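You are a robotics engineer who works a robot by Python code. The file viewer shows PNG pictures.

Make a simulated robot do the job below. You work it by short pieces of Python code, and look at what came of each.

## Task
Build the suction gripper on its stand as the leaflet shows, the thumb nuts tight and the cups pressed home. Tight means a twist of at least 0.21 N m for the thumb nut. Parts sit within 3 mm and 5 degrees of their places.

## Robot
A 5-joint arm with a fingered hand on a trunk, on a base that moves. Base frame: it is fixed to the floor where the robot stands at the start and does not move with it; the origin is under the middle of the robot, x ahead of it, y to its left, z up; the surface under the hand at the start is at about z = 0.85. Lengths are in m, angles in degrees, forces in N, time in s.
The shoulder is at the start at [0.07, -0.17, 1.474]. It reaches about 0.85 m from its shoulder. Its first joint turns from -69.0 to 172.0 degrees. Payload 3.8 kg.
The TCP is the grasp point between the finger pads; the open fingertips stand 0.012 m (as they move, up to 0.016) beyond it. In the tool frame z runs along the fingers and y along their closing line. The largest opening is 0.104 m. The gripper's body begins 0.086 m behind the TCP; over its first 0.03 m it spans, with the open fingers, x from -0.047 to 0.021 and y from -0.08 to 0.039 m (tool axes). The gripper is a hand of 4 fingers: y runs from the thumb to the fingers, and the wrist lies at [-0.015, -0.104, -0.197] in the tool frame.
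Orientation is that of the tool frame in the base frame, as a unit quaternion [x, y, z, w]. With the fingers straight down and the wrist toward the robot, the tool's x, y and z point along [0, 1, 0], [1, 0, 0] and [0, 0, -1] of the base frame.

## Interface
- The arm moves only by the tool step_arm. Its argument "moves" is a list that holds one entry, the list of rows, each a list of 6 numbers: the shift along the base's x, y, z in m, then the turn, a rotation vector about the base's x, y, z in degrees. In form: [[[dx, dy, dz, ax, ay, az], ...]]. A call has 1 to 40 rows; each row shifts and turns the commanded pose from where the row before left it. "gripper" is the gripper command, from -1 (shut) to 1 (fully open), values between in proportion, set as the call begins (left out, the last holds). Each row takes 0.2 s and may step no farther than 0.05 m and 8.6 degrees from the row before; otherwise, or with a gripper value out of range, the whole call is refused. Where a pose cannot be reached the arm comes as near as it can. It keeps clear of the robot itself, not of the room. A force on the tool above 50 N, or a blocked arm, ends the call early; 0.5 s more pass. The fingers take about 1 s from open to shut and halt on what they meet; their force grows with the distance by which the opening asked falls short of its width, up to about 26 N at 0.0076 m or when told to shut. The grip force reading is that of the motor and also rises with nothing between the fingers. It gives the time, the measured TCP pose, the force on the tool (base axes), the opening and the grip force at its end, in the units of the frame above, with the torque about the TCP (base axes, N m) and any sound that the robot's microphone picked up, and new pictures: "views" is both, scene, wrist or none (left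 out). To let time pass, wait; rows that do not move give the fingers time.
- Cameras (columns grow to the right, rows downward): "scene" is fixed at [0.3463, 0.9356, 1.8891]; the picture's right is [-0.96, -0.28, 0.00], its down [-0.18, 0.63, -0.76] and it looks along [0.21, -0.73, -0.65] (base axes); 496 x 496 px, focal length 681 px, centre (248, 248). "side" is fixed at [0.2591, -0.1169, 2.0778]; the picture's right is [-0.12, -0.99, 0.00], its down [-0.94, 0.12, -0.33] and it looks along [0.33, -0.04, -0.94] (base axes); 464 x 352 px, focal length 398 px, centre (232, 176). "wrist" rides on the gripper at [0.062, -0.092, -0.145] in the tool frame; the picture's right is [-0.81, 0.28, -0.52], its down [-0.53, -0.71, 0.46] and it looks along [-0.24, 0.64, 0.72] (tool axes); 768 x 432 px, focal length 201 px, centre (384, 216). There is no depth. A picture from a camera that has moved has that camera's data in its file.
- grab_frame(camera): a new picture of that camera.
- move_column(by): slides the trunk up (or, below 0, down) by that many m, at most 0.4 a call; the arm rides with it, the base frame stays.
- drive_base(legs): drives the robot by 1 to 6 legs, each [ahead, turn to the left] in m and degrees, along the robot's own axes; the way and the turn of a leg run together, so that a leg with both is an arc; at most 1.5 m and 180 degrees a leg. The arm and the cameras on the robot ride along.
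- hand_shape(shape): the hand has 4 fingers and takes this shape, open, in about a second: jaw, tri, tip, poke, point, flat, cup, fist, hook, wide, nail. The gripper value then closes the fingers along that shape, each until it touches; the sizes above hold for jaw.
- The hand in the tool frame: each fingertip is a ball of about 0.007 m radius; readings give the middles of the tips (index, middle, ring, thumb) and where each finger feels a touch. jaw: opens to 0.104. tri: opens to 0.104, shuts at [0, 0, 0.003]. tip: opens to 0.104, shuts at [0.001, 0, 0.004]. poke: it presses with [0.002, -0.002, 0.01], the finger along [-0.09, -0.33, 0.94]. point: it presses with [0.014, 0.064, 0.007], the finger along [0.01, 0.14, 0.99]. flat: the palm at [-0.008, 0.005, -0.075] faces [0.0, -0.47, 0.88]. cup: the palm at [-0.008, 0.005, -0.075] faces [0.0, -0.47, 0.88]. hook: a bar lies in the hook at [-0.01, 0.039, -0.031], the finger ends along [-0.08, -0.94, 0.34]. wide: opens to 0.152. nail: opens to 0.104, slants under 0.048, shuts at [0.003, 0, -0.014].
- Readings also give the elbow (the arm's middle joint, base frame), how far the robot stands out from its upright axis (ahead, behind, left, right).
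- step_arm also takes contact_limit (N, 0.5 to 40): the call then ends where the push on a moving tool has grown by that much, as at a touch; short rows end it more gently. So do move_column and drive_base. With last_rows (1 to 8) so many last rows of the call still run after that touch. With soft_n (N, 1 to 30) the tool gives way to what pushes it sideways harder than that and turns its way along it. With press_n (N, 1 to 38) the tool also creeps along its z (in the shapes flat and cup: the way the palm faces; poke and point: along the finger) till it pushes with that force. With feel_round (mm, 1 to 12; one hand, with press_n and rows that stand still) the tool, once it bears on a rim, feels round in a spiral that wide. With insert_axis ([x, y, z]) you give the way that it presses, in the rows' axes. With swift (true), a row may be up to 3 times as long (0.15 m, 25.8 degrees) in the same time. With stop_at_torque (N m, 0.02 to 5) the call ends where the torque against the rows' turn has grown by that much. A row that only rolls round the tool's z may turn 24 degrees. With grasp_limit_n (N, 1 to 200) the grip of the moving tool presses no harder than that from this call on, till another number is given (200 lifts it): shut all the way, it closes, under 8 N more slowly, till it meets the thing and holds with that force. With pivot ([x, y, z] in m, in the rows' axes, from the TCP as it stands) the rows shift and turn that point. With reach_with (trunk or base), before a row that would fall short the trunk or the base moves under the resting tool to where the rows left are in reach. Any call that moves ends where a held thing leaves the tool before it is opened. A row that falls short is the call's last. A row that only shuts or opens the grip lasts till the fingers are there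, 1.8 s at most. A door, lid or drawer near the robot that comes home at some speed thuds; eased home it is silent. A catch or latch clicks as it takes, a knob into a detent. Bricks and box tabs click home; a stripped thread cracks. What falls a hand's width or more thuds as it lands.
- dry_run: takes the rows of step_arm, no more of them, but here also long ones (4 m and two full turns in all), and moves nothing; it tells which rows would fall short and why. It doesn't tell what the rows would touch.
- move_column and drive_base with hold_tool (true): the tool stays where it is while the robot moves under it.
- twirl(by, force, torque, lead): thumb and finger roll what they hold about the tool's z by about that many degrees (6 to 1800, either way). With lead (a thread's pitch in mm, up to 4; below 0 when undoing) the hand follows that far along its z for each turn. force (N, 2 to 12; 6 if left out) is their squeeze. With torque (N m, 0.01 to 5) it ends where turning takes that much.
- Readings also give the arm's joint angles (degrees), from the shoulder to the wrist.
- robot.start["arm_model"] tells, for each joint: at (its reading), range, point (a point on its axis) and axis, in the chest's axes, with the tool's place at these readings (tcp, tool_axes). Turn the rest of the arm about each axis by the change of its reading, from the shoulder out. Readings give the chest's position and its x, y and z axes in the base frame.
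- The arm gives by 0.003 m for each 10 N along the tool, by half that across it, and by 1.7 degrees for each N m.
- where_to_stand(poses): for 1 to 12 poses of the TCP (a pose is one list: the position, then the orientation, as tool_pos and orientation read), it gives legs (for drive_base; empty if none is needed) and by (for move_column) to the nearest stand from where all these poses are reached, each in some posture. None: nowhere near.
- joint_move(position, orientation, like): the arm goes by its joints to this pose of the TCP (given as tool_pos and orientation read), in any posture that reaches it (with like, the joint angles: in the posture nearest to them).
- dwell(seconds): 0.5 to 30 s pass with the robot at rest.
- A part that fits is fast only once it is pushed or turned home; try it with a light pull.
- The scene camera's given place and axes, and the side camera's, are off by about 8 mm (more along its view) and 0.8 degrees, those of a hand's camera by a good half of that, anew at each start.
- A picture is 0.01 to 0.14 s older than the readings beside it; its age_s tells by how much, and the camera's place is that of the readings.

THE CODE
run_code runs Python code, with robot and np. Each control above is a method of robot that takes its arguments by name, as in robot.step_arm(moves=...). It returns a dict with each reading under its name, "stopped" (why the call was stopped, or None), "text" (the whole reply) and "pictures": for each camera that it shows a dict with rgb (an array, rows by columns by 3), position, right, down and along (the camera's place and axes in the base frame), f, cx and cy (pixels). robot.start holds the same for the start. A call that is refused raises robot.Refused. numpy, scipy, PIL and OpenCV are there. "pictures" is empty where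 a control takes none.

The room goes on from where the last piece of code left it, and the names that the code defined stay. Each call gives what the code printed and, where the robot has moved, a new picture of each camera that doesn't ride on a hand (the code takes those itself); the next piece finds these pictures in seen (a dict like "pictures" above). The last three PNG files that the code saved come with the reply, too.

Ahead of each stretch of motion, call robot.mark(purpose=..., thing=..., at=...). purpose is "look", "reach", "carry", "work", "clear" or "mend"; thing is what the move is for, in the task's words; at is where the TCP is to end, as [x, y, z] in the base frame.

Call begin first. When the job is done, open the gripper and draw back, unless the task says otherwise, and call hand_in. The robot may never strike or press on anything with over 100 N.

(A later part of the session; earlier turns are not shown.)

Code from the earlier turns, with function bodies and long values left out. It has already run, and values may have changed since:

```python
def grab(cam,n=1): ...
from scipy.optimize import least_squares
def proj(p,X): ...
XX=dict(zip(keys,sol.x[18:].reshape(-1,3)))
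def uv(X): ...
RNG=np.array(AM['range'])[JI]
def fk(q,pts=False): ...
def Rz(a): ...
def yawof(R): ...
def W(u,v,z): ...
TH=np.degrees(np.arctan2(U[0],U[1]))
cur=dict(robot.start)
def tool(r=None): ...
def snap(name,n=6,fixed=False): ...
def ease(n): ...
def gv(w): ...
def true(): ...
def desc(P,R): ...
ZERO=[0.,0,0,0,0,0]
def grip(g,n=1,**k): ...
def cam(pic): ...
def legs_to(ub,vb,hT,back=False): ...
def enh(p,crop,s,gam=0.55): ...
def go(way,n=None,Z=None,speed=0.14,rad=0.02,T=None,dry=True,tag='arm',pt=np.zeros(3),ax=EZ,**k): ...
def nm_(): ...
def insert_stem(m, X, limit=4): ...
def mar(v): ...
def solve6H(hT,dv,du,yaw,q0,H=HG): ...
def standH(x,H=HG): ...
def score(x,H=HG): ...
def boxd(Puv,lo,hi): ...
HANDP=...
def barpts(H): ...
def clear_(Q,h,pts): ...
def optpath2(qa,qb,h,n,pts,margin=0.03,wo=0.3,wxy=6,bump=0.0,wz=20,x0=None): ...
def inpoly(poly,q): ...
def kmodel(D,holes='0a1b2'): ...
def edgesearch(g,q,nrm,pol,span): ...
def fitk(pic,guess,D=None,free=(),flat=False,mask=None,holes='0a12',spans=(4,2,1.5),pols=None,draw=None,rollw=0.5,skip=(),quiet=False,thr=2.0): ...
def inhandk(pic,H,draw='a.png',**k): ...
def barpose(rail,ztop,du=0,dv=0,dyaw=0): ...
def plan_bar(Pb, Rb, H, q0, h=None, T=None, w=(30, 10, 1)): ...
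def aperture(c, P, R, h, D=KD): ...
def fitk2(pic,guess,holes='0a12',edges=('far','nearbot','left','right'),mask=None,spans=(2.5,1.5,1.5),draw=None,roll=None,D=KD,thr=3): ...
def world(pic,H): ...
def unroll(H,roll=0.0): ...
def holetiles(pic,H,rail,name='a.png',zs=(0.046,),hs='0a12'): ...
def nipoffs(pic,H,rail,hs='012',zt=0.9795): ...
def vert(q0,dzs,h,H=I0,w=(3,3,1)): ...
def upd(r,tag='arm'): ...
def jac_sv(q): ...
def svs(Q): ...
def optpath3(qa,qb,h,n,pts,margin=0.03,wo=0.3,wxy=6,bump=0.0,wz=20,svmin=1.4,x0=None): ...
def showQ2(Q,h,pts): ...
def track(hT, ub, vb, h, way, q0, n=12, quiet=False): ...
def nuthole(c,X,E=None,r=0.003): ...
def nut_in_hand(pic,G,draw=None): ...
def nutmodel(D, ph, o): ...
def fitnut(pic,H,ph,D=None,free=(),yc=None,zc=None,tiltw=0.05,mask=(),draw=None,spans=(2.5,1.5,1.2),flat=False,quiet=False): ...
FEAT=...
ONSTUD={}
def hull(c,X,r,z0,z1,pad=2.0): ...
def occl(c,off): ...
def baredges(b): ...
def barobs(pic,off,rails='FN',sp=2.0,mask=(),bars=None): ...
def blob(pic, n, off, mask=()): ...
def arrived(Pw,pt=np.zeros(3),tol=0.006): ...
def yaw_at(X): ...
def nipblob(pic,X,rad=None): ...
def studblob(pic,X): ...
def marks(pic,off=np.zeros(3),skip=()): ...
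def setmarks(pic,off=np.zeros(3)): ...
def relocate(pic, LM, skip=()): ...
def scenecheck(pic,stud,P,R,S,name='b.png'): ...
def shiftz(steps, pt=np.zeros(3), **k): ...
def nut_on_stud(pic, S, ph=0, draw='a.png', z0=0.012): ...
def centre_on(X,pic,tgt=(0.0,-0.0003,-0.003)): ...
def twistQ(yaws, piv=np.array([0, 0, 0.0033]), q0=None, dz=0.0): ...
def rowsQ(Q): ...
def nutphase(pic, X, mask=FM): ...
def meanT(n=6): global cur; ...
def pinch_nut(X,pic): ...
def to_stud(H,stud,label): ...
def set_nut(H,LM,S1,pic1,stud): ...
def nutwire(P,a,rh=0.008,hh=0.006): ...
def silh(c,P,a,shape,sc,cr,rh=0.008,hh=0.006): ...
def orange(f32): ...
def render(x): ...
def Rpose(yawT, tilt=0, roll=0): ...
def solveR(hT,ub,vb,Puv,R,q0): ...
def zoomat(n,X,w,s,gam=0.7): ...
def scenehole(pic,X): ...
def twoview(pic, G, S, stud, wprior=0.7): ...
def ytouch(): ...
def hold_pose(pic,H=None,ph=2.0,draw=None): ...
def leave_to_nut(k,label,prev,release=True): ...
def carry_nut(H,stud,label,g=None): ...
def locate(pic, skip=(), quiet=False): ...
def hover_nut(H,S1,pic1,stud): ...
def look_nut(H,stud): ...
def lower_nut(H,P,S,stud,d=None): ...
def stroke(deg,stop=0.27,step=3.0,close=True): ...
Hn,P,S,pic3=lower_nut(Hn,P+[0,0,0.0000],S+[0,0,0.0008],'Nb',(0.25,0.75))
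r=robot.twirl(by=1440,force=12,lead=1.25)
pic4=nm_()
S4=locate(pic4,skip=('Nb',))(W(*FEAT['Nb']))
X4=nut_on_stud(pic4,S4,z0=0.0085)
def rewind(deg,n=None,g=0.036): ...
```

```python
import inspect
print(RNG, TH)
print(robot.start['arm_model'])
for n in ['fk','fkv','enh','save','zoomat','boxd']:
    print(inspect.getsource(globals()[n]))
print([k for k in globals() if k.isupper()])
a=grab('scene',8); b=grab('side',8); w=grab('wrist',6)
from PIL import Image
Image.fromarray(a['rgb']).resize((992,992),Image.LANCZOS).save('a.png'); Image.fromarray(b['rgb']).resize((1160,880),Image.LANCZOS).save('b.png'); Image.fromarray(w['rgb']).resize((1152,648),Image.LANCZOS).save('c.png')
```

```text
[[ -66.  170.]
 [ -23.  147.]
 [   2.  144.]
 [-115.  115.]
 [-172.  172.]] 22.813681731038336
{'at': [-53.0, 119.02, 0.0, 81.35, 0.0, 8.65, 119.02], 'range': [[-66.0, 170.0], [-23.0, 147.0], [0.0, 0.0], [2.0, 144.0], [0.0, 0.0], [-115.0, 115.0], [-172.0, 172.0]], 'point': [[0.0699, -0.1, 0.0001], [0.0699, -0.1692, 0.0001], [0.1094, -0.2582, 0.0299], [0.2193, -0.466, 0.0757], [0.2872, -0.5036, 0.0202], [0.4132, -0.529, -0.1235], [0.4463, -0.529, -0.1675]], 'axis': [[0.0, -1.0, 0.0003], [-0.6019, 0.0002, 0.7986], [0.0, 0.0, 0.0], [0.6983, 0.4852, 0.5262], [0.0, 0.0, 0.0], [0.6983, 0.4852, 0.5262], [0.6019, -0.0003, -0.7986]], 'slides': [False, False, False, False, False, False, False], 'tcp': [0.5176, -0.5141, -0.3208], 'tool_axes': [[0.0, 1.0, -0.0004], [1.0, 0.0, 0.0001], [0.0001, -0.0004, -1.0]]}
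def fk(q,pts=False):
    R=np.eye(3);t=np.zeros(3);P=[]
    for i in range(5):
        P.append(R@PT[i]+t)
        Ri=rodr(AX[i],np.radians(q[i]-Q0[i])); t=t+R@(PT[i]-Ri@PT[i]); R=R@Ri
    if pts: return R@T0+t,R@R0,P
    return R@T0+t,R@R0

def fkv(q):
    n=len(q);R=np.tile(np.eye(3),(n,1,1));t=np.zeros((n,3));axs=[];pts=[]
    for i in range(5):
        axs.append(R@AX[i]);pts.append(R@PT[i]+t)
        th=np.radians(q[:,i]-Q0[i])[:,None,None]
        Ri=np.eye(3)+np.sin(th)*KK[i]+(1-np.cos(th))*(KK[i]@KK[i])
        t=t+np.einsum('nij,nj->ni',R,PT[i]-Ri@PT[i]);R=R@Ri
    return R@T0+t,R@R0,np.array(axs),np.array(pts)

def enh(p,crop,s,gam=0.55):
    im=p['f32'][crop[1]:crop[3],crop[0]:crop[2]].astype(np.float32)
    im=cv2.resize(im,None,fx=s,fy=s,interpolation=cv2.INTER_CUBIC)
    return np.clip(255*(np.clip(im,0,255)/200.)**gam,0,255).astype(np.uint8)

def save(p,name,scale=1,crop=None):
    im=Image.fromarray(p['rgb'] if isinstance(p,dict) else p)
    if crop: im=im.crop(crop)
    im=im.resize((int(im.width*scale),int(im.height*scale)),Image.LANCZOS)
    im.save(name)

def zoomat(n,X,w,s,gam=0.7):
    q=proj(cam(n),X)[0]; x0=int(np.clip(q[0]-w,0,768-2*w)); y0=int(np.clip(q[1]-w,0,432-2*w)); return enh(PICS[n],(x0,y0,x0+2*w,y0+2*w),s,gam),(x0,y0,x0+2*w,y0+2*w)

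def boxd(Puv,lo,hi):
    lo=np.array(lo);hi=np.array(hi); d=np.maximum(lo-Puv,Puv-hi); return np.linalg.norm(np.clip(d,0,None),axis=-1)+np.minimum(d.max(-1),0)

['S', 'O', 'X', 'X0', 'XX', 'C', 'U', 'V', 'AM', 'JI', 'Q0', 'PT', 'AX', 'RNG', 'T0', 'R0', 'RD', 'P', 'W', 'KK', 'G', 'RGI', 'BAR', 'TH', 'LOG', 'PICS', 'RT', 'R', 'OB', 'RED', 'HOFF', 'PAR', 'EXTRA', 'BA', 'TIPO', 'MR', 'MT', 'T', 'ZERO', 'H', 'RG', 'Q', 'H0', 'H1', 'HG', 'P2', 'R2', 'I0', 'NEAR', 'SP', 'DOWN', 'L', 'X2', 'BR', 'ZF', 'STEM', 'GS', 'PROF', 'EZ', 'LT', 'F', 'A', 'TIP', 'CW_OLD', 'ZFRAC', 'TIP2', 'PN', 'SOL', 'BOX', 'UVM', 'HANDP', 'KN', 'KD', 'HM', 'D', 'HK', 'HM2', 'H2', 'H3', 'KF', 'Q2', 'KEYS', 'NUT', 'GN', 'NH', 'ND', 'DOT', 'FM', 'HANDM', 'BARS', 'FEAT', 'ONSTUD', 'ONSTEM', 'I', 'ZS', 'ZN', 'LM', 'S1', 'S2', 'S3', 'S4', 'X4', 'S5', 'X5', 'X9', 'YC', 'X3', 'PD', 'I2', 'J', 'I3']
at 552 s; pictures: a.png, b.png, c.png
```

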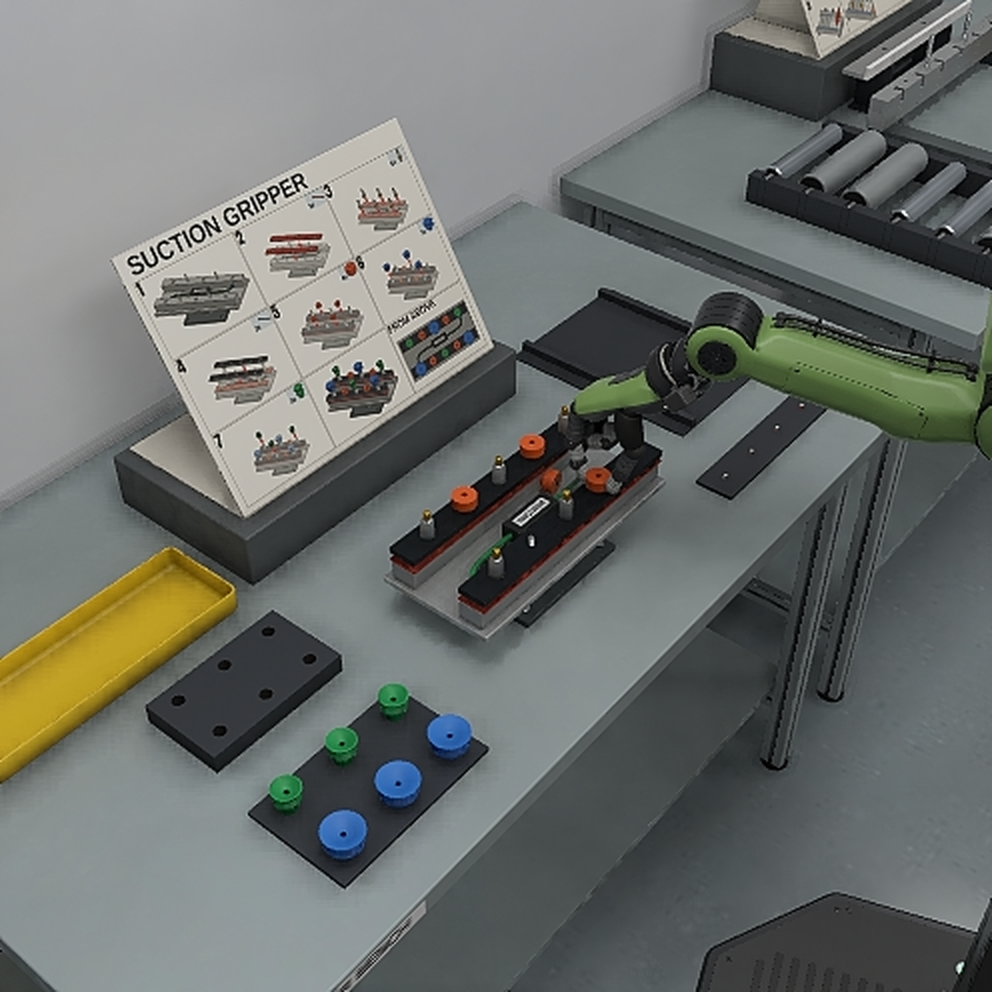

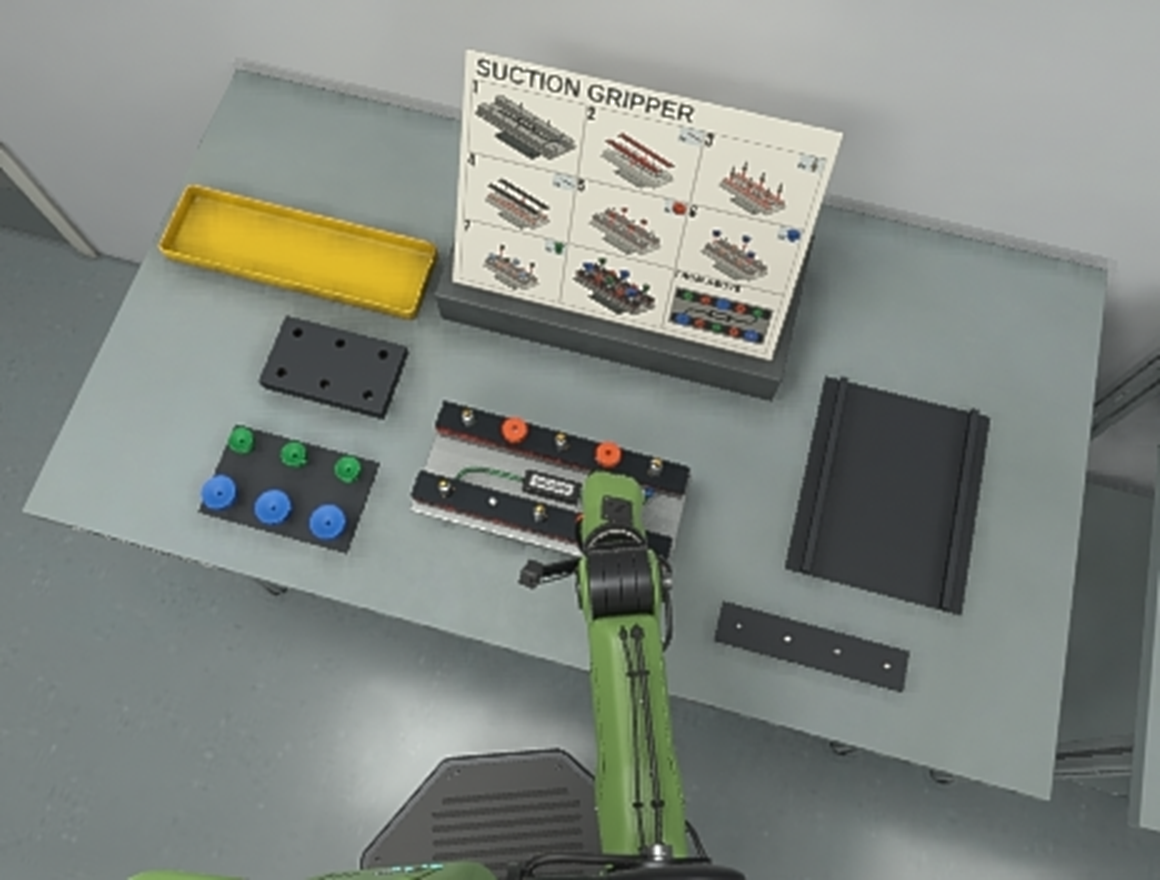

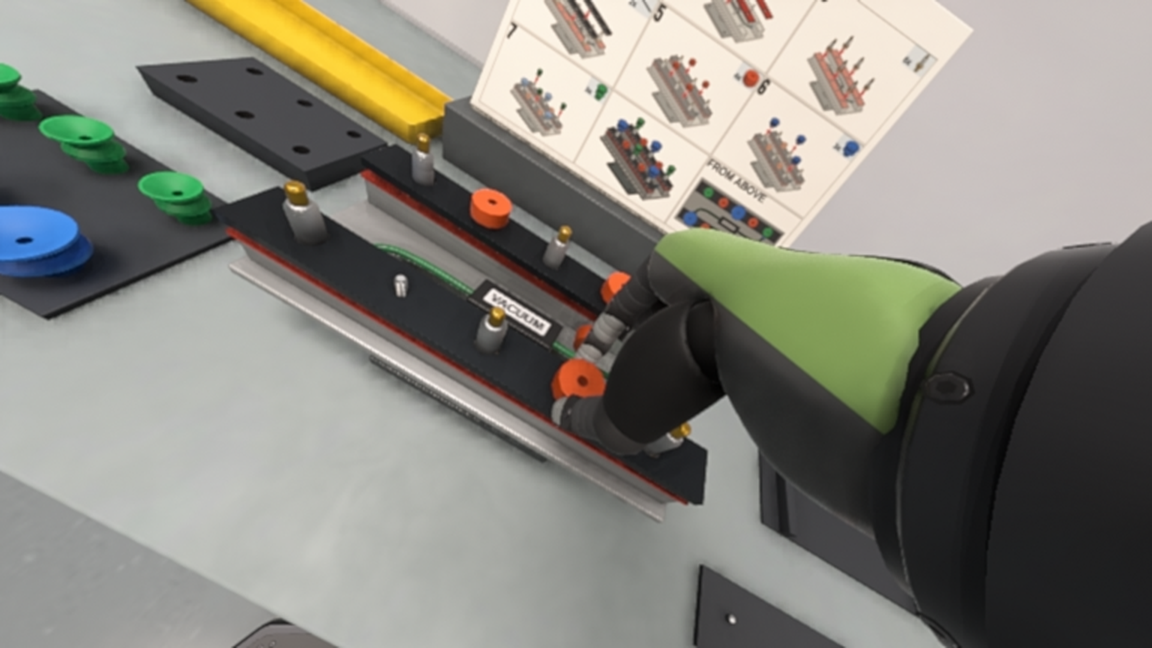

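```python
print(HANDP)
CUPS={k:uv(XX[k]) for k in ('g0','g1','g2','b0','b1','b2')}; print(CUPS); print(FEAT)
def marg(q): return min((q-RNG[:,0]).min(),(RNG[:,1]-q).min())
res=[]
for hT in (0,10,20,30):
  for ub in (0.35,0.40,0.45,0.50,0.55,0.6):
    for vb in (0.0,0.05,0.10,0.14):
        best=None
        for q0 in ([0,38,74,-77,107],[-20,60,90,-60,120],[20,20,60,-80,100]):
            x,e=solveR(hT,ub,vb,(0.060,0.635,0.926),Rpose(-87,6,0),np.array(q0,float))
            if best is None or e<best[1]-0.01: best=(x,e)
        if best[1]<12: res.append((hT,ub,vb,best)); print(hT,ub,vb,best[0].round(2),'err %.1f'%best[1],'sv %.1f'%svs(best[0][None,:5])[0])
```

```text
[[ 0.006  0.03   0.011]
 [-0.028  0.03   0.008]
 [ 0.    -0.03   0.011]
 [ 0.006  0.07  -0.03 ]
 [-0.03   0.07  -0.03 ]
 [ 0.    -0.06  -0.04 ]
 [ 0.062 -0.092 -0.12 ]]
{'g0': array([0.521 , 0.5835, 0.8839]), 'g1': array([0.4496, 0.583 , 0.8848]), 'g2': array([0.3781, 0.583 , 0.8841]), 'b0': array([0.5212, 0.5113, 0.8846]), 'b1': array([0.4499, 0.5111, 0.8843]), 'b2': array([0.3779, 0.5112, 0.884 ])}
{'F0': array([0.2353, 0.6612, 0.9805]), 'Fa': array([0.1779, 0.6613, 0.9583]), 'F1': array([0.1205, 0.6615, 0.9805]), 'Fb': array([0.0631, 0.6616, 0.9583]), 'F2': array([0.0057, 0.6618, 0.9805]), 'N0': array([0.235 , 0.5713, 0.9805]), 'Na': array([0.1776, 0.5715, 0.9583]), 'N1': array([0.1202, 0.5716, 0.9805]), 'Nb': array([0.0629, 0.5718, 0.9583]), 'N2': array([0.0055, 0.5719, 0.9805])}
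0 0.5 0.14 [  21.96   36.22  104.49 -115.     78.26    1.23] err 8.0 sv 2.7
0 0.55 0.1 [  33.37   38.26   91.63 -111.19   71.09    1.19] err 7.1 sv 2.5
0 0.55 0.14 [ 16.77  36.92  91.18 -98.02  81.17   1.31] err 0.0 sv 2.4
0 0.6 0.1 [ 28.31  38.35  76.96 -92.96  73.99   1.28] err 0.0 sv 2.1
0 0.6 0.14 [ 16.73  36.92  73.91 -80.73  81.19   1.38] err 0.0 sv 2.0
10 0.45 0.1 [  14.12   38.17   99.26 -109.89   90.53    1.29] err 0.0 sv 2.6
10 0.45 0.14 [   3.18   37.42  100.47 -102.45   97.27    1.35] err 0.0 sv 2.6
10 0.5 0.05 [  24.18   39.82   83.24 -101.7    83.99    1.28] err 0.0 sv 2.3
10 0.5 0.1 [ 10.04  37.77  82.4  -89.81  93.07   1.38] err 0.0 sv 2.3
10 0.5 0.14 [  1.85  37.4   84.06 -84.99  98.07   1.43] err 0.0 sv 2.3
10 0.55 0.0 [ 39.26  42.79  68.61 -97.62  73.82   1.21] err 9.8 sv 2.0
10 0.55 0.05 [ 22.71  39.51  65.91 -83.25  84.98   1.36] err 0.0 sv 1.9
10 0.55 0.1 [ 12.17  37.96  65.35 -74.45  91.75   1.44] err 0.0 sv 1.8
10 0.55 0.14 [  4.91  37.47  66.76 -70.12  96.21   1.47] err 0.0 sv 1.9
10 0.6 0.0 [ 43.14  45.25  57.94 -89.96  70.21   1.21] err 5.1 sv 1.8
10 0.6 0.05 [ 27.26  40.53  48.96 -69.78  81.88   1.39] err 0.0 sv 1.4
10 0.6 0.1 [ 18.25  38.73  46.77 -60.64  87.9    1.46] err 0.0 sv 1.3
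10 0.6 0.14 [ 10.06  38.8   52.19 -59.88  92.9    1.49] err 6.4 sv 1.4
20 0.35 0.05 [  14.99   37.65   98.26 -115.     98.15    1.29] err 8.6 sv 2.6
20 0.35 0.1 [   4.96   37.31  105.61 -115.    104.16    1.32] err 1.0 sv 2.7
20 0.35 0.14 [  -3.45   36.9   110.04 -112.8   109.24    1.35] err 0.0 sv 2.7
20 0.4 0.0 [  27.7    42.32   87.41 -114.44   88.84    1.23] err 0.0 sv 2.4
20 0.4 0.05 [ 10.3   38.12  86.01 -99.7  100.8    1.37] err 0.0 sv 2.4
20 0.4 0.1 [  0.    37.05  89.85 -95.37 107.16   1.42] err 0.0 sv 2.4
20 0.4 0.14 [ -7.49  36.86  94.1  -93.63 111.67   1.44] err 0.0 sv 2.5
20 0.45 0.0 [ 20.35  40.14  68.33 -89.82  94.15   1.36] err 0.0 sv 2.0
20 0.45 0.05 [  9.71  38.03  69.67 -82.89 101.17   1.43] err 0.0 sv 2.0
20 0.45 0.1 [  0.42  37.08  73.68 -79.53 106.91   1.48] err 0.0 sv 2.1
20 0.45 0.14 [ -7.19  37.31  79.82 -79.69 111.49   1.49] err 2.8 sv 2.2
20 0.5 0.0 [ 22.6   40.74  51.83 -75.04  92.57   1.41] err 0.0 sv 1.5
20 0.5 0.05 [ 13.18  38.59  52.56 -68.51  98.95   1.47] err 0.0 sv 1.5
20 0.5 0.1 [  2.22  38.87  63.26 -70.99 105.59   1.49] err 10.4 sv 1.8
20 0.55 0.0 [ 28.57  42.63  35.38 -63.04  88.18   1.42] err 0.0 sv 1.1
20 0.55 0.05 [ 20.    40.17  34.39 -55.67  94.34   1.49] err 0.9 sv 1.0
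20 0.6 0.0 [ 37.4   46.33  20.56 -54.54  80.98   1.4 ] err 0.0 sv 0.9
20 0.6 0.05 [ 30.92  43.5   14.09 -43.47  86.35   1.47] err 0.0 sv 0.7
30 0.35 0.0 [ 11.57  37.86  68.1  -88.84 108.08   1.43] err 0.0 sv 2.0
30 0.35 0.05 [  2.38  36.16  73.3  -86.69 113.86   1.47] err 0.0 sv 2.1
30 0.35 0.1 [ -6.65  35.52  81.44 -87.57 119.18   1.49] err 1.6 sv 2.3
30 0.35 0.14 [-13.96  35.63  89.39 -89.61 123.43   1.49] err 3.8 sv 2.5
30 0.4 0.0 [ 13.41  38.31  51.86 -74.04 106.86   1.48] err 0.0 sv 1.5
30 0.4 0.05 [  2.56  37.94  64.09 -78.18 113.33   1.49] err 11.0 sv 1.8
30 0.45 0.0 [ 17.6   40.18  37.54 -63.34 103.64   1.49] err 5.1 sv 1.1
30 0.5 0.0 [ 26.73  42.89  16.69 -49.25  97.04   1.49] err 2.9 sv 0.8
30 0.55 0.0 [ 35.62  47.77   2.   -40.68  89.1    1.45] err 2.1 sv 0.9
at 552 s; pictures: none, as the robot has not moved
```

```python
def zik(hT,ub,vb,h,a,q0s=([0,10,90,-50,10],[10,40,90,-70,80])):
    best=None
    for q0 in q0s:
        o=track(hT,ub,vb,h,[a],q0,quiet=True)[0]
        if best is None or (o[3]<0.5,o[2])>(best[3]<0.5,best[2]): best=o
    return best
pts={**{k:np.r_[v[:2],0.875] for k,v in CUPS.items()},**{k+'^':np.r_[v[:2],0.98] for k,v in CUPS.items()},**{k:np.r_[FEAT[k][:2],1.0] for k in('F0','F1','F2','N0','N1','N2')},'Na':np.r_[FEAT['Na'][:2],0.963]}
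for hT,ub,vb in [(0,0.55,0.14),(0,0.6,0.1),(10,0.45,0.1),(10,0.5,0.05),(10,0.5,0.1),(10,0.55,0.05),(20,0.4,0.0),(20,0.4,0.05),(20,0.45,0.0),(20,0.45,0.05),(20,0.5,0.0),(30,0.35,0.0),(30,0.4,0)]:
    for h in (1.30,1.36,1.42,1.48):
        o={k:zik(hT,ub,vb,h,a) for k,a in pts.items()}
        bad=[k for k in o if o[k][3]>0.5]; sv={k:svs(o[k][0][None])[0] for k in o}
        print(hT,ub,vb,h,'bad',bad,'minmarg %.0f'%min(o[k][2] for k in o if k not in bad),'minsv %.1f'%min(sv[k] for k in o if k not in bad),'yaws',[int(o[k][1]) for k in ('b0','b2','g0','Na','N2','F2')])
```

```text
0 0.55 0.14 1.3 bad ['b0', 'b0^', 'b1^', 'b2^', 'N0', 'N1', 'N2'] minmarg 1 minsv 2.2 yaws [27, -3, 27, -64, -102, -84]
0 0.55 0.14 1.36 bad ['b0^', 'N2'] minmarg 1 minsv 2.1 yaws [23, -3, 23, -56, -116, -82]
0 0.55 0.14 1.42 bad ['b0^'] minmarg 4 minsv 1.9 yaws [19, -2, 20, -47, -114, -76]
0 0.55 0.14 1.48 bad [] minmarg 1 minsv 1.7 yaws [16, -2, 17, -39, -96, -69]
0 0.6 0.1 1.3 bad ['N1'] minmarg 0 minsv 1.8 yaws [16, -14, 15, -72, -107, -76]
0 0.6 0.1 1.36 bad [] minmarg 8 minsv 1.6 yaws [13, -12, 13, -65, -104, -74]
0 0.6 0.1 1.42 bad [] minmarg 10 minsv 1.3 yaws [11, -10, 11, -57, -98, -69]
0 0.6 0.1 1.48 bad [] minmarg 11 minsv 0.8 yaws [10, -9, 10, -48, -87, -63]
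10 0.45 0.1 1.3 bad ['b0', 'b0^', 'b2^', 'N0', 'N1', 'N2'] minmarg 0 minsv 2.3 yaws [42, 12, 39, -48, -84, -90]
10 0.45 0.1 1.36 bad ['b0^', 'N1', 'N2'] minmarg 0 minsv 2.3 yaws [39, 12, 35, -40, -95, -86]
10 0.45 0.1 1.42 bad ['b0^', 'N2'] minmarg 3 minsv 2.2 yaws [35, 11, 32, -32, -111, -79]
10 0.45 0.1 1.48 bad ['N2'] minmarg 1 minsv 2.0 yaws [31, 11, 29, -25, -113, -68]
10 0.5 0.05 1.3 bad ['N1', 'N2'] minmarg 0 minsv 2.0 yaws [30, 0, 25, -61, -103, -79]
10 0.5 0.05 1.36 bad ['N2'] minmarg 2 minsv 1.9 yaws [27, 1, 24, -53, -119, -77]
10 0.5 0.05 1.42 bad [] minmarg 9 minsv 1.6 yaws [25, 2, 22, -45, -112, -72]
10 0.5 0.05 1.48 bad [] minmarg 10 minsv 1.3 yaws [23, 3, 21, -36, -95, -64]
10 0.5 0.1 1.3 bad ['b2^', 'N0', 'N1', 'N2', 'Na'] minmarg 0 minsv 2.2 yaws [33, 1, 28, -62, -101, -98]
10 0.5 0.1 1.36 bad ['N1', 'N2'] minmarg 4 minsv 2.1 yaws [29, 3, 26, -60, -113, -96]
10 0.5 0.1 1.42 bad ['N2'] minmarg 5 minsv 1.9 yaws [26, 4, 24, -47, -139, -89]
10 0.5 0.1 1.48 bad [] minmarg 7 minsv 1.3 yaws [24, 5, 22, -36, -165, -78]
10 0.55 0.05 1.3 bad ['N0', 'N1', 'N2', 'Na'] minmarg 6 minsv 1.8 yaws [19, -10, 16, -76, -120, -82]
10 0.55 0.05 1.36 bad ['N1'] minmarg 6 minsv 1.6 yaws [18, -7, 15, -71, -124, -80]
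10 0.55 0.05 1.42 bad [] minmarg 12 minsv 1.3 yaws [17, -4, 15, -60, -116, -75]
10 0.55 0.05 1.48 bad [] minmarg 16 minsv 0.9 yaws [16, -3, 14, -48, -101, -66]
20 0.4 0.0 1.3 bad ['N1', 'N2'] minmarg 2 minsv 2.1 yaws [38, 11, 31, -49, -90, -80]
20 0.4 0.0 1.36 bad ['N2'] minmarg 1 minsv 2.0 yaws [36, 12, 30, -42, -103, -78]
20 0.4 0.0 1.42 bad ['N2'] minmarg 11 minsv 1.8 yaws [34, 13, 29, -33, -131, -72]
20 0.4 0.0 1.48 bad [] minmarg 12 minsv 1.5 yaws [32, 14, 28, -25, -109, -62]
20 0.4 0.05 1.3 bad ['F1', 'F2', 'N0', 'N1', 'N2', 'Na'] minmarg 5 minsv 2.4 yaws [43, 14, 36, -49, -82, -93]
20 0.4 0.05 1.36 bad ['N1', 'N2'] minmarg 3 minsv 2.1 yaws [40, 15, 34, -44, -92, -102]
20 0.4 0.05 1.42 bad ['N2'] minmarg 7 minsv 2.0 yaws [37, 16, 33, -33, -108, -93]
20 0.4 0.05 1.48 bad ['N2'] minmarg 9 minsv 1.8 yaws [35, 16, 31, -23, -106, -79]
20 0.45 0.0 1.3 bad ['N0', 'N1', 'N2', 'Na'] minmarg 8 minsv 2.0 yaws [29, 1, 23, -65, -110, -86]
20 0.45 0.0 1.36 bad ['N1'] minmarg 0 minsv 1.7 yaws [28, 3, 23, -61, -159, -84]
20 0.45 0.0 1.42 bad [] minmarg 7 minsv 1.5 yaws [27, 6, 23, -49, -144, -78]
20 0.45 0.0 1.48 bad [] minmarg 17 minsv 1.2 yaws [26, 7, 22, -37, -122, -68]
20 0.45 0.05 1.3 bad ['F1', 'F2', 'N0', 'N1', 'N2', 'Na'] minmarg 3 minsv 2.2 yaws [33, 4, 27, -60, 169, -109]
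20 0.45 0.05 1.36 bad ['N1', 'N2'] minmarg 2 minsv 2.0 yaws [31, 7, 26, -70, 179, -111]
20 0.45 0.05 1.42 bad ['N1', 'N2'] minmarg 13 minsv 1.7 yaws [30, 9, 25, -53, 190, -103]
20 0.45 0.05 1.48 bad ['N2'] minmarg 11 minsv 1.5 yaws [28, 10, 25, -37, -158, -89]
20 0.5 0.0 1.3 bad ['N0', 'N1', 'N2', 'Na'] minmarg 5 minsv 1.8 yaws [19, -9, 15, -76, -132, -88]
20 0.5 0.0 1.36 bad ['N1'] minmarg 2 minsv 1.6 yaws [19, -5, 15, -87, -140, -86]
20 0.5 0.0 1.42 bad ['N1'] minmarg 17 minsv 1.3 yaws [19, -1, 16, -70, -131, -79]
20 0.5 0.0 1.48 bad [] minmarg 17 minsv 0.8 yaws [19, 1, 16, -53, -116, -67]
30 0.35 0.0 1.3 bad ['F1', 'F2', 'N0', 'N1', 'N2', 'Na'] minmarg 6 minsv 2.5 yaws [39, 13, 31, -50, -92, -104]
30 0.35 0.0 1.36 bad ['N1', 'N2'] minmarg 2 minsv 1.9 yaws [38, 15, 31, -56, 188, -119]
30 0.35 0.0 1.42 bad ['N1', 'N2'] minmarg 13 minsv 1.7 yaws [37, 17, 31, -41, 199, -110]
30 0.35 0.0 1.48 bad ['N2'] minmarg 15 minsv 1.5 yaws [36, 19, 31, -26, -149, -93]
30 0.4 0 1.3 bad ['F1', 'N0', 'N1', 'N2', 'Na'] minmarg 0 minsv 2.1 yaws [30, 3, 24, -59, 178, -120]
30 0.4 0 1.36 bad ['F1', 'N0', 'N1', 'Na'] minmarg 7 minsv 1.8 yaws [30, 7, 24, -73, 75, -119]
30 0.4 0 1.42 bad ['N1'] minmarg 7 minsv 1.6 yaws [30, 10, 25, -78, 49, -111]
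30 0.4 0 1.48 bad ['N1', 'N2'] minmarg 23 minsv 1.3 yaws [30, 13, 25, -45, 1, -97]
at 552 s; pictures: none, as the robot has not moved
```

```python
def pickfree(hT,ub,vb,h,P=(0.060,0.635,0.926),tgt=(-87,6,-5),w=(1,1,0.3),q0=[15,38,80,-85,85]):
    Rb=Rz(hT)
    def ang(R): return np.array([yawof(R),np.degrees(np.arcsin(R[2,0])),np.degrees(np.arcsin(R[2,1]))])
    def f(x):
        t,R=fk(x); return np.r_[(Rb@t-np.array([P[1]-vb,P[0]-ub,P[2]-h]))*3000,(ang(Rb@R)-tgt)*w]
    s=least_squares(f,np.array(q0,float),bounds=(RNG[:,0]+4,RNG[:,1]-4)); return s.x,ang(Rb@fk(s.x)[1]),np.linalg.norm(s.fun[:3])/3
for hT,ub,vb in [(0,0.543,0.045),(0,0.57,0.07),(0,0.6,0.1),(5,0.53,0.05),(5,0.55,0.07),(5,0.57,0.07),(10,0.5,0.02),(10,0.52,0.04)]:
    for h in (1.25,1.30,1.36,1.42,1.48):
        q,a,e=pickfree(hT,ub,vb,h)
        o={k:zik(hT,ub,vb,h,p) for k,p in pts.items()}
        bad=[k for k in o if o[k][3]>0.5]; sv={k:svs(o[k][0][None])[0] for k in o}
        print(hT,ub,vb,h,'pick',q.round(0),a.round(0),'e %.1f'%e,'| bad',len(bad),'minmarg %.0f'%min(o[k][2] for k in o if k not in bad),'minsv %.1f'%min(sv[k] for k in o if k not in bad),'yaws',[int(o[k][1]) for k in ('b0','Na','N2','F2')])
```

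```text
0 0.543 0.045 1.25 pick [ 42.  31.  68. -98.  71.] [-87.   6. -10.] e 0.0 | bad 3 minmarg 0 minsv 1.8 yaws [31, -50, -82, -60]
0 0.543 0.045 1.3 pick [ 39.  30.  62. -91.  72.] [-87.   6. -11.] e 0.0 | bad 0 minmarg 2 minsv 1.7 yaws [28, -48, -82, -60]
0 0.543 0.045 1.36 pick [ 39.  28.  52. -80.  74.] [-87.   6. -12.] e 0.0 | bad 0 minmarg 3 minsv 1.5 yaws [24, -44, -79, -58]
0 0.543 0.045 1.42 pick [ 43.  26.  33. -66.  73.] [-87.   7. -15.] e 0.0 | bad 0 minmarg 4 minsv 1.2 yaws [21, -39, -74, -55]
0 0.543 0.045 1.48 pick [ 45.  25.  14. -41.  76.] [-84.  15. -14.] e 0.5 | bad 0 minmarg 6 minsv 0.5 yaws [18, -34, -67, -49]
0 0.57 0.07 1.25 pick [ 37.  35.  73. -98.  71.] [-87.   6.  -5.] e 0.0 | bad 5 minmarg 2 minsv 1.8 yaws [26, -60, -92, -67]
0 0.57 0.07 1.3 pick [ 34.  33.  68. -91.  73.] [-87.   6.  -6.] e 0.0 | bad 0 minmarg 3 minsv 1.7 yaws [23, -58, -93, -67]
0 0.57 0.07 1.36 pick [ 33.  31.  58. -81.  74.] [-87.   6.  -8.] e 0.0 | bad 0 minmarg 5 minsv 1.5 yaws [19, -52, -90, -65]
0 0.57 0.07 1.42 pick [ 36.  29.  42. -68.  74.] [-87.   6. -11.] e 0.0 | bad 0 minmarg 6 minsv 1.2 yaws [16, -46, -84, -61]
0 0.57 0.07 1.48 pick [ 44.  27.  15. -44.  74.] [-85.  11. -13.] e 0.2 | bad 0 minmarg 8 minsv 0.7 yaws [14, -41, -76, -55]
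0 0.6 0.1 1.25 pick [ 30.  39.  79. -97.  73.] [-87.   6.   0.] e 0.0 | bad 7 minmarg 1 minsv 1.9 yaws [19, -69, -105, -76]
0 0.6 0.1 1.3 pick [ 28.  37.  74. -90.  75.] [-87.   6.  -1.] e 0.0 | bad 1 minmarg 0 minsv 1.8 yaws [16, -72, -107, -76]
0 0.6 0.1 1.36 pick [ 27.  35.  64. -80.  76.] [-87.   6.  -3.] e 0.0 | bad 0 minmarg 8 minsv 1.6 yaws [13, -65, -104, -74]
0 0.6 0.1 1.42 pick [ 30.  32.  50. -69.  76.] [-87.   6.  -6.] e 0.0 | bad 0 minmarg 10 minsv 1.3 yaws [11, -57, -98, -69]
0 0.6 0.1 1.48 pick [ 41.  30.  18. -47.  72.] [-86.   7. -11.] e 0.1 | bad 0 minmarg 11 minsv 0.8 yaws [10, -48, -87, -63]
5 0.53 0.05 1.25 pick [  33.   37.   77. -101.   76.] [-87.   6.  -4.] e 0.0 | bad 7 minmarg 4 minsv 1.9 yaws [30, -58, -95, -70]
5 0.53 0.05 1.3 pick [ 31.  35.  72. -94.  78.] [-87.   6.  -5.] e 0.0 | bad 1 minmarg 3 minsv 1.8 yaws [27, -56, -99, -70]
5 0.53 0.05 1.36 pick [ 30.  33.  63. -84.  80.] [-87.   6.  -7.] e 0.0 | bad 0 minmarg 6 minsv 1.7 yaws [24, -50, -97, -68]
5 0.53 0.05 1.42 pick [ 31.  30.  49. -73.  80.] [-87.   6.  -9.] e 0.0 | bad 0 minmarg 7 minsv 1.4 yaws [21, -44, -89, -63]
5 0.53 0.05 1.48 pick [ 42.  28.  19. -52.  77.] [-87.   7. -14.] e 0.1 | bad 0 minmarg 9 minsv 1.0 yaws [19, -37, -79, -57]
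5 0.55 0.07 1.25 pick [  29.   40.   82. -101.   77.] [-87.   6.  -0.] e 0.0 | bad 7 minmarg 1 minsv 2.0 yaws [26, -62, -100, -76]
5 0.55 0.07 1.3 pick [ 26.  38.  76. -94.  80.] [-87.   6.  -1.] e 0.0 | bad 2 minmarg 0 minsv 1.9 yaws [23, -65, -110, -76]
5 0.55 0.07 1.36 pick [ 25.  35.  67. -85.  81.] [-87.   6.  -4.] e 0.0 | bad 0 minmarg 5 minsv 1.7 yaws [21, -59, -109, -74]
5 0.55 0.07 1.42 pick [ 27.  33.  54. -73.  81.] [-87.   6.  -7.] e 0.0 | bad 0 minmarg 9 minsv 1.5 yaws [18, -50, -101, -70]
5 0.55 0.07 1.48 pick [ 35.  30.  30. -57.  79.] [-87.   6. -11.] e 0.0 | bad 0 minmarg 10 minsv 1.1 yaws [17, -42, -89, -63]
5 0.57 0.07 1.25 pick [ 29.  41.  79. -98.  77.] [-87.   6.   1.] e 0.0 | bad 7 minmarg 1 minsv 1.9 yaws [21, -67, -106, -77]
5 0.57 0.07 1.3 pick [ 27.  39.  74. -91.  79.] [-87.   6.  -0.] e 0.0 | bad 2 minmarg 2 minsv 1.8 yaws [19, -72, -112, -77]
5 0.57 0.07 1.36 pick [ 26.  37.  64. -82.  80.] [-87.   6.  -3.] e 0.0 | bad 0 minmarg 5 minsv 1.6 yaws [17, -65, -110, -75]
5 0.57 0.07 1.42 pick [ 28.  34.  50. -70.  80.] [-87.   6.  -6.] e 0.0 | bad 0 minmarg 12 minsv 1.3 yaws [15, -56, -103, -70]
5 0.57 0.07 1.48 pick [ 40.  31.  18. -49.  76.] [-87.   7. -11.] e 0.0 | bad 0 minmarg 13 minsv 0.8 yaws [14, -46, -91, -63]
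10 0.5 0.02 1.25 pick [  33.   39.   76. -102.   79.] [-87.   6.  -3.] e 0.0 | bad 5 minmarg 0 minsv 1.9 yaws [30, -57, -94, -70]
10 0.5 0.02 1.3 pick [ 31.  37.  70. -95.  82.] [-87.   6.  -4.] e 0.0 | bad 1 minmarg 0 minsv 1.8 yaws [28, -56, -103, -70]
10 0.5 0.02 1.36 pick [ 30.  34.  61. -85.  83.] [-87.   6.  -6.] e 0.0 | bad 0 minmarg 9 minsv 1.7 yaws [26, -50, -101, -68]
10 0.5 0.02 1.42 pick [ 32.  32.  47. -73.  84.] [-87.   6.  -9.] e 0.0 | bad 0 minmarg 10 minsv 1.4 yaws [24, -43, -93, -64]
10 0.5 0.02 1.48 pick [ 42.  30.  16. -50.  81.] [-86.   8. -13.] e 0.1 | bad 0 minmarg 12 minsv 1.0 yaws [22, -35, -81, -57]
10 0.52 0.04 1.25 pick [  28.   42.   80. -102.   81.] [-87.   6.   1.] e 0.0 | bad 7 minmarg 3 minsv 2.0 yaws [27, -61, -100, -77]
10 0.52 0.04 1.3 pick [ 26.  40.  75. -95.  83.] [-87.   6.  -1.] e 0.0 | bad 2 minmarg 0 minsv 1.9 yaws [25, -66, -110, -78]
10 0.52 0.04 1.36 pick [ 25.  37.  66. -85.  85.] [-87.   6.  -3.] e 0.0 | bad 0 minmarg 3 minsv 1.7 yaws [23, -59, -116, -76]
10 0.52 0.04 1.42 pick [ 27.  34.  53. -74.  85.] [-87.   6.  -6.] e 0.0 | bad 0 minmarg 12 minsv 1.4 yaws [21, -49, -108, -70]
10 0.52 0.04 1.48 pick [ 35.  31.  27. -56.  82.] [-87.   6. -10.] e 0.0 | bad 0 minmarg 13 minsv 1.0 yaws [20, -40, -93, -63]
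at 552 s; pictures: none, as the robot has not moved
```

```python
HP=np.array([[0.0005,0.020,0.004,0.007],[0.001,-0.020,0.003,0.007],[0.004,0.034,-0.018,0.009],[0.008,0.043,-0.045,0.011],[0.011,0.025,-0.085,0.013],
 [0.002,-0.036,-0.02,0.010],[0.005,-0.05,-0.055,0.015],[0.003,-0.055,-0.10,0.022],[-0.035,0.02,-0.06,0.012],[-0.03,0.02,-0.1,0.018],[-0.025,-0.06,-0.1,0.022],
 [-0.01,-0.065,-0.145,0.04],[-0.015,-0.104,-0.197,0.05],[0.062,-0.092,-0.145,0.025]])
OBST={'table':((-0.7,0.422,0.5),(0.9,1.1,0.85)),'frame':((-0.025,0.553,0.8),(0.265,0.68,0.981)),'plate':((-0.035,0.54,0.8),(0.275,0.695,0.915)),'cups':((0.35,0.48,0.8),(0.55,0.61,0.886)),'sblock':((0.35,0.65,0.8),(0.54,0.77,0.88))}
def poseT(st,q,h):
    hT,ub,vb=st; t,R=fk(q); Rb=Rz(hT); p=Rb@t; M=np.array([[0,1,0],[1,0,0],[0,0,1.]])
    return M@p+[ub,vb,h],M@Rb@R      # uvz, axes in uvz comps
def clr(st,q,h,obst=OBST):
    P,R=poseT(st,q,h); X=P+HP[:,:3]@R.T
    return np.stack([boxd(X,*b)-HP[:,3] for b in obst.values()],-1)
def setdown(st,spot,h0,a,q0,fixh=False,mc=0.015):
    def f(x):
        q=x[:5]; h=h0 if fixh else x[5]; P,R=poseT(st,q,h); n=R@a; c=clr(st,q,h); need=np.full(c.shape,mc); need[:2]=0.004; need[[2,5]]=0.006
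        return np.r_[(P-[spot[0],spot[1],0.8635])*[300,300,5000],np.degrees(n[:2])*0.5,(np.clip(need-c,0,None)*2000).ravel(),(x[5]-h0)*20,np.clip(n[2],0,None)*100]
    s=least_squares(f,np.r_[q0,h0],bounds=(np.r_[RNG[:,0]+6,1.0],np.r_[RNG[:,1]-6,1.487])); x=s.x; h=h0 if fixh else x[5]; P,R=poseT(st,x[:5],h)
    return x[:5],h,P,R,np.degrees(np.arccos(-(R@a)[2])),clr(st,x[:5],h).min(1),s.cost
ST=(7,0.53,0.055); a6=np.array([np.cos(0.1),0,np.sin(0.1)])
for spot in [(0.31,0.48),(0.31,0.55),(0.2,0.48),(0.1,0.48),(0.31,0.63)]:
    for q0 in ([0,10,70,20,-90],[0,10,70,20,90],[0,40,80,-30,170],[0,40,80,-30,-30]):
        q,h,P,R,lean,c,cost=setdown(ST,spot,1.41,a6,np.array(q0,float))
        print(spot,q.round(0),'h %.2f'%h,P.round(3),'lean %.0f'%lean,'z',R[:,2].round(2),'clr',(c*1000).round(0).astype(int),'cost %.0f sv %.1f'%(cost,svs(q[None])[0]))
```

```text
(0.31, 0.48) [-37.  28. 113.   3. -52.] h 1.30 [0.307 0.471 0.864] lean 15 z [-0.3   0.89 -0.34] clr [  7   3   6  14  27   6  15  50  45  63  63  80 130 105] cost 38 sv 2.2
(0.31, 0.48) [  32.   11.   88. -109.   32.] h 1.24 [0.349 0.635 0.865] lean 83 z [ 0.16 -0.34 -0.93] clr [ -3   2   8  14  44   2  34  72  12  14  53  53  88 125] cost 1762 sv 2.4
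Traceback (most recent call last):
  File "code189", line 20, in <module>
    q,h,P,R,lean,c,cost=setdown(ST,spot,1.41,a6,np.array(q0,float))
                        ~~~~~~~^^^^^^^^^^^^^^^^^^^^^^^^^^^^^^^^^^^^
  File "code189", line 15, in setdown
    s=least_squares(f,np.r_[q0,h0],bounds=(np.r_[RNG[:,0]+6,1.0],np.r_[RNG[:,1]-6,1.487])); x=s.x; h=h0 if fixh else x[5]; P,R=poseT(st,x[:5],h)
ValueError: Initial guess is outside of provided bounds
at 552 s; pictures: none, as the robot has not moved
```

```python
for spot in [(0.31,0.49),(0.31,0.55),(0.2,0.49),(0.1,0.49),(0.31,0.63),(0.6,0.55),(0.45,0.47)]:
    for q0 in ([-37,28,113,3,-52],[-10,30,90,30,-60]):
      for fixh in (False,True):
        q,h,P,R,lean,c,cost=setdown(ST,spot,1.38,a6,np.array(q0,float),fixh)
        print(spot,q.round(0),'h %.2f'%h,P.round(3),'lean %.0f'%lean,'z',R[:,2].round(2),'clr',(c*1000).round(0).astype(int),'cost %.0f sv %.1f'%(cost,svs(q[None])[0]))
```

```text
(0.31, 0.49) [-32.  20. 101.   8. -57.] h 1.36 [0.298 0.476 0.864] lean 15 z [-0.39  0.85 -0.35] clr [  6   3   6  14  24   6  15  48  40  61  63  78 129 103] cost 48 sv 2.1
(0.31, 0.49) [-30.  17.  95.  13. -59.] h 1.38 [0.298 0.475 0.864] lean 15 z [-0.41  0.85 -0.34] clr [  7   3   6  14  23   6  15  49  41  61  63  78 130 104] cost 48 sv 2.0
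(0.31, 0.49) [-32.  20. 101.   8. -57.] h 1.36 [0.298 0.476 0.864] lean 15 z [-0.39  0.85 -0.35] clr [  6   3   6  14  24   6  15  48  40  61  63  78 129 103] cost 48 sv 2.1
(0.31, 0.49) [-30.  17.  95.  13. -59.] h 1.38 [0.298 0.475 0.864] lean 15 z [-0.41  0.85 -0.34] clr [  7   3   6  14  23   6  15  49  41  61  63  78 130 104] cost 48 sv 2.0
(0.31, 0.55) [-37.  74. 114.  18. -21.] h 1.19 [0.291 0.524 0.864] lean 18 z [ 0.17  0.9  -0.4 ] clr [ 5  4  9 14 25  9 15 27 47 63 53 40 65 15] cost 95 sv 2.2
(0.31, 0.55) [-24.  21.  93.   4. -54.] h 1.38 [0.266 0.52  0.864] lean 17 z [-0.45  0.8  -0.39] clr [ 3  4  9 13 16  9 14 28 43 39 52 52 98 61] cost 174 sv 2.1
(0.31, 0.55) [-37.  74. 114.  18. -21.] h 1.19 [0.291 0.524 0.864] lean 18 z [ 0.17  0.9  -0.4 ] clr [ 5  4  9 14 25  9 15 27 47 63 53 40 65 15] cost 95 sv 2.2
(0.31, 0.55) [-21.  21.  93.  -0. -40.] h 1.38 [0.27  0.539 0.864] lean 29 z [-0.43  0.74 -0.53] clr [ 2  1 18 13 14  6 15 32 21 51 55 50 89 43] cost 215 sv 2.1
(0.2, 0.49) [-25.  27.  78.  22. -48.] h 1.42 [0.2   0.484 0.864] lean 17 z [-0.42  0.82 -0.38] clr [  5   4   9  14  24   8  15  44  58  63  61  74 125  95] cost 39 sv 1.8
(0.2, 0.49) [-30.  34.  88.  17. -44.] h 1.38 [0.2   0.488 0.864] lean 18 z [-0.37  0.84 -0.39] clr [  5   4   9  14  25   9  14  42  58  63  60  71 121  91] cost 40 sv 2.0
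(0.2, 0.49) [-25.  27.  78.  22. -48.] h 1.42 [0.2   0.484 0.864] lean 17 z [-0.42  0.82 -0.38] clr [  5   4   9  14  24   8  15  44  58  63  61  74 125  95] cost 39 sv 1.8
(0.2, 0.49) [-30.  34.  88.  17. -44.] h 1.38 [0.2   0.488 0.864] lean 18 z [-0.37  0.84 -0.39] clr [  5   4   9  14  25   9  14  42  58  63  60  71 121  91] cost 40 sv 2.0
(0.1, 0.49) [-19.  34.  57.  37. -41.] h 1.44 [0.1   0.483 0.864] lean 17 z [-0.46  0.8  -0.38] clr [  6   4   9  14  24   8  15  45  58  62  62  74 125  96] cost 39 sv 1.6
(0.1, 0.49) [-27.  43.  72.  32. -34.] h 1.38 [0.1   0.49  0.864] lean 18 z [-0.35  0.85 -0.39] clr [  5   4   9  14  25   9  14  41  58  63  59  70 120  89] cost 40 sv 1.9
(0.1, 0.49) [-19.  34.  57.  37. -41.] h 1.44 [0.1   0.483 0.864] lean 17 z [-0.46  0.8  -0.38] clr [  6   4   9  14  24   8  15  45  58  62  62  74 125  96] cost 39 sv 1.6
(0.1, 0.49) [-27.  43.  72.  32. -34.] h 1.38 [0.1   0.49  0.864] lean 18 z [-0.35  0.85 -0.39] clr [  5   4   9  14  25   9  14  41  58  63  59  70 120  89] cost 40 sv 1.9
(0.31, 0.63) [-29.  39. 116. -12. -38.] h 1.26 [0.268 0.537 0.864] lean 18 z [-0.36  0.85 -0.4 ] clr [ 3  2  9 14 15  9 14 27 31 39 52 44 85 42] cost 523 sv 2.0
(0.31, 0.63) [-20.  21.  94.  -4. -39.] h 1.38 [0.27  0.541 0.864] lean 30 z [-0.44  0.71 -0.55] clr [ 2  1 18 13 14  7 17 35 18 52 57 53 91 42] cost 575 sv 2.1
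(0.31, 0.63) [-29.  39. 116. -12. -38.] h 1.26 [0.268 0.537 0.864] lean 18 z [-0.36  0.85 -0.4 ] clr [ 3  2  9 14 15  9 14 27 31 39 52 44 85 42] cost 523 sv 2.0
(0.31, 0.63) [-20.  21.  94.  -4. -39.] h 1.38 [0.27  0.541 0.864] lean 30 z [-0.44  0.71 -0.55] clr [ 2  1 18 13 14  7 17 35 18 52 57 53 91 42] cost 575 sv 2.1
(0.6, 0.55) [ -8. -17.  48.  39. -91.] h 1.49 [0.548 0.478 0.864] lean 14 z [-0.47  0.82 -0.32] clr [  6   3  10  14  21   5  13  46  46  59  61  75 127 100] cost 399 sv 1.2
(0.6, 0.55) [-28. -17. 111. -26.  -9.] h 1.38 [0.512 0.449 0.865] lean 92 z [ 0.15  0.33 -0.93] clr [  4  -1   0  26  64  16  48  85  36  69  82 111 161 144] cost 1370 sv 2.3
(0.6, 0.55) [ -3.  10.  79. -37.  12.] h 1.49 [0.334 0.549 0.864] lean 82 z [-0.04  0.05 -1.  ] clr [  4   3   4  15  51   2  16  53  16  24  61  65 105  93] cost 3639 sv 2.3
(0.6, 0.55) [ -6.  13. 103. -58.  14.] h 1.38 [0.333 0.549 0.864] lean 80 z [-0.08  0.06 -1.  ] clr [  4   3   4  15  50   2  15  52  18  27  60  68 108  91] cost 3650 sv 2.7
(0.45, 0.47) [-27. -13.  88.  18. -85.] h 1.40 [0.45  0.455 0.864] lean 14 z [-0.53  0.78 -0.33] clr [  4   3  10  14  27   6  32  65  50  63  77  93 147 123] cost 42 sv 1.9
(0.45, 0.47) [-29. -15.  94.  14. -87.] h 1.38 [0.45  0.454 0.864] lean 14 z [-0.55  0.77 -0.32] clr [  4   3  10  14  26   6  32  65  50  63  77  93 147 123] cost 42 sv 2.0
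(0.45, 0.47) [-27. -13.  88.  18. -85.] h 1.40 [0.45  0.455 0.864] lean 14 z [-0.53  0.78 -0.33] clr [  4   3  10  14  27   6  32  65  50  63  77  93 147 123] cost 42 sv 1.9
(0.45, 0.47) [-29. -15.  94.  14. -87.] h 1.38 [0.45  0.454 0.864] lean 14 z [-0.55  0.77 -0.32] clr [  4   3  10  14  26   6  32  65  50  63  77  93 147 123] cost 42 sv 2.0
at 552 s; pictures: none, as the robot has not moved
```

```python
ONSTUD['Nb']=0.9664
T=true(); p=uv(T[0]); tgt=W(p[0]+0.01,p[1]-0.01,1.10)
robot.mark(purpose='clear',thing='thumb nut',at=list(map(float,tgt)))
grip(gv(0.036),2)
go([T[0]+[0,0,0.04],tgt],speed=0.15,rad=0.02,Z=T[1][:,2]); arrived(tgt)
print(desc(*true()), legs_to(0.53,0.055,7))
```

```text
grip t=553.7 uvz [0.0614 0.5728 0.9619] yawT 6.41 tilt 8.70 0.06 F [0.2, -1.4, -0.2] w 0.0369 ff 0.0 q [ -6.4   1.8 105.7 -61.5  17.3] chest 1.4791 
   >> mean force: [-0.85, -1.77, 0.02]
   tips [[0.0002, 0.0239, 0.0041], [-0.0091, -0.0038, -0.0478], [-0.0248, -0.0072, -0.0559], [-0.0004, -0.0269, 0.0029]] {}
arm t=555.3 uvz [0.0706 0.5626 1.0986] yawT 7.63 tilt 8.87 0.29 F [-1.1, 0.4, 0.1] w 0.0362 ff 0.0 q [ -0.4   0.5 128.5 -90.   15.4] chest 1.4791 
uvz [0.0716 0.5608 1.0979] yawT 7.72 tilt 8.84 0.26 [[0, 73.85890313736341], [0.4753519358009047, 0], [0, -86.87258486840174]]
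at 555 s; pictures: scene, side
```

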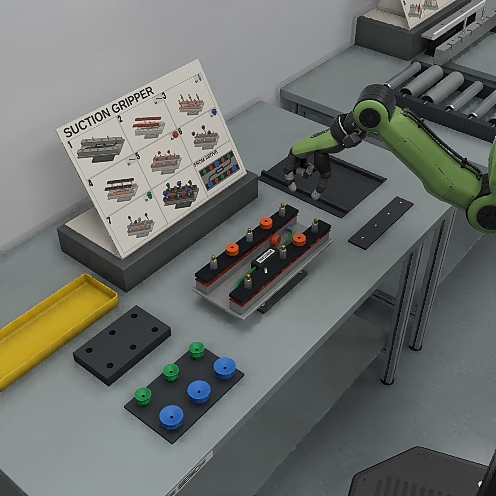

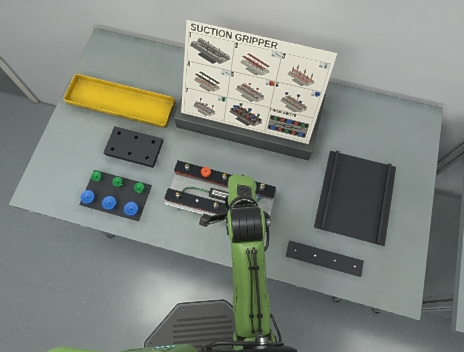

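```python
pic=nm_(); p=snap(pic,10,True); print(pic)
X=W(0.06,0.62,0.94)
im,cr=zoomat(pic,X,60,8); Image.fromarray(im).save('a.png')
q=proj(cam('sc'),X)[0]; cr=(int(q[0]-40),int(q[1]-40),int(q[0]+40),int(q[1]+40)); Image.fromarray(enh(p['sc'],cr,12,0.7)).save('b.png')
```

```text
p124
at 555 s; pictures: a.png, b.png
```

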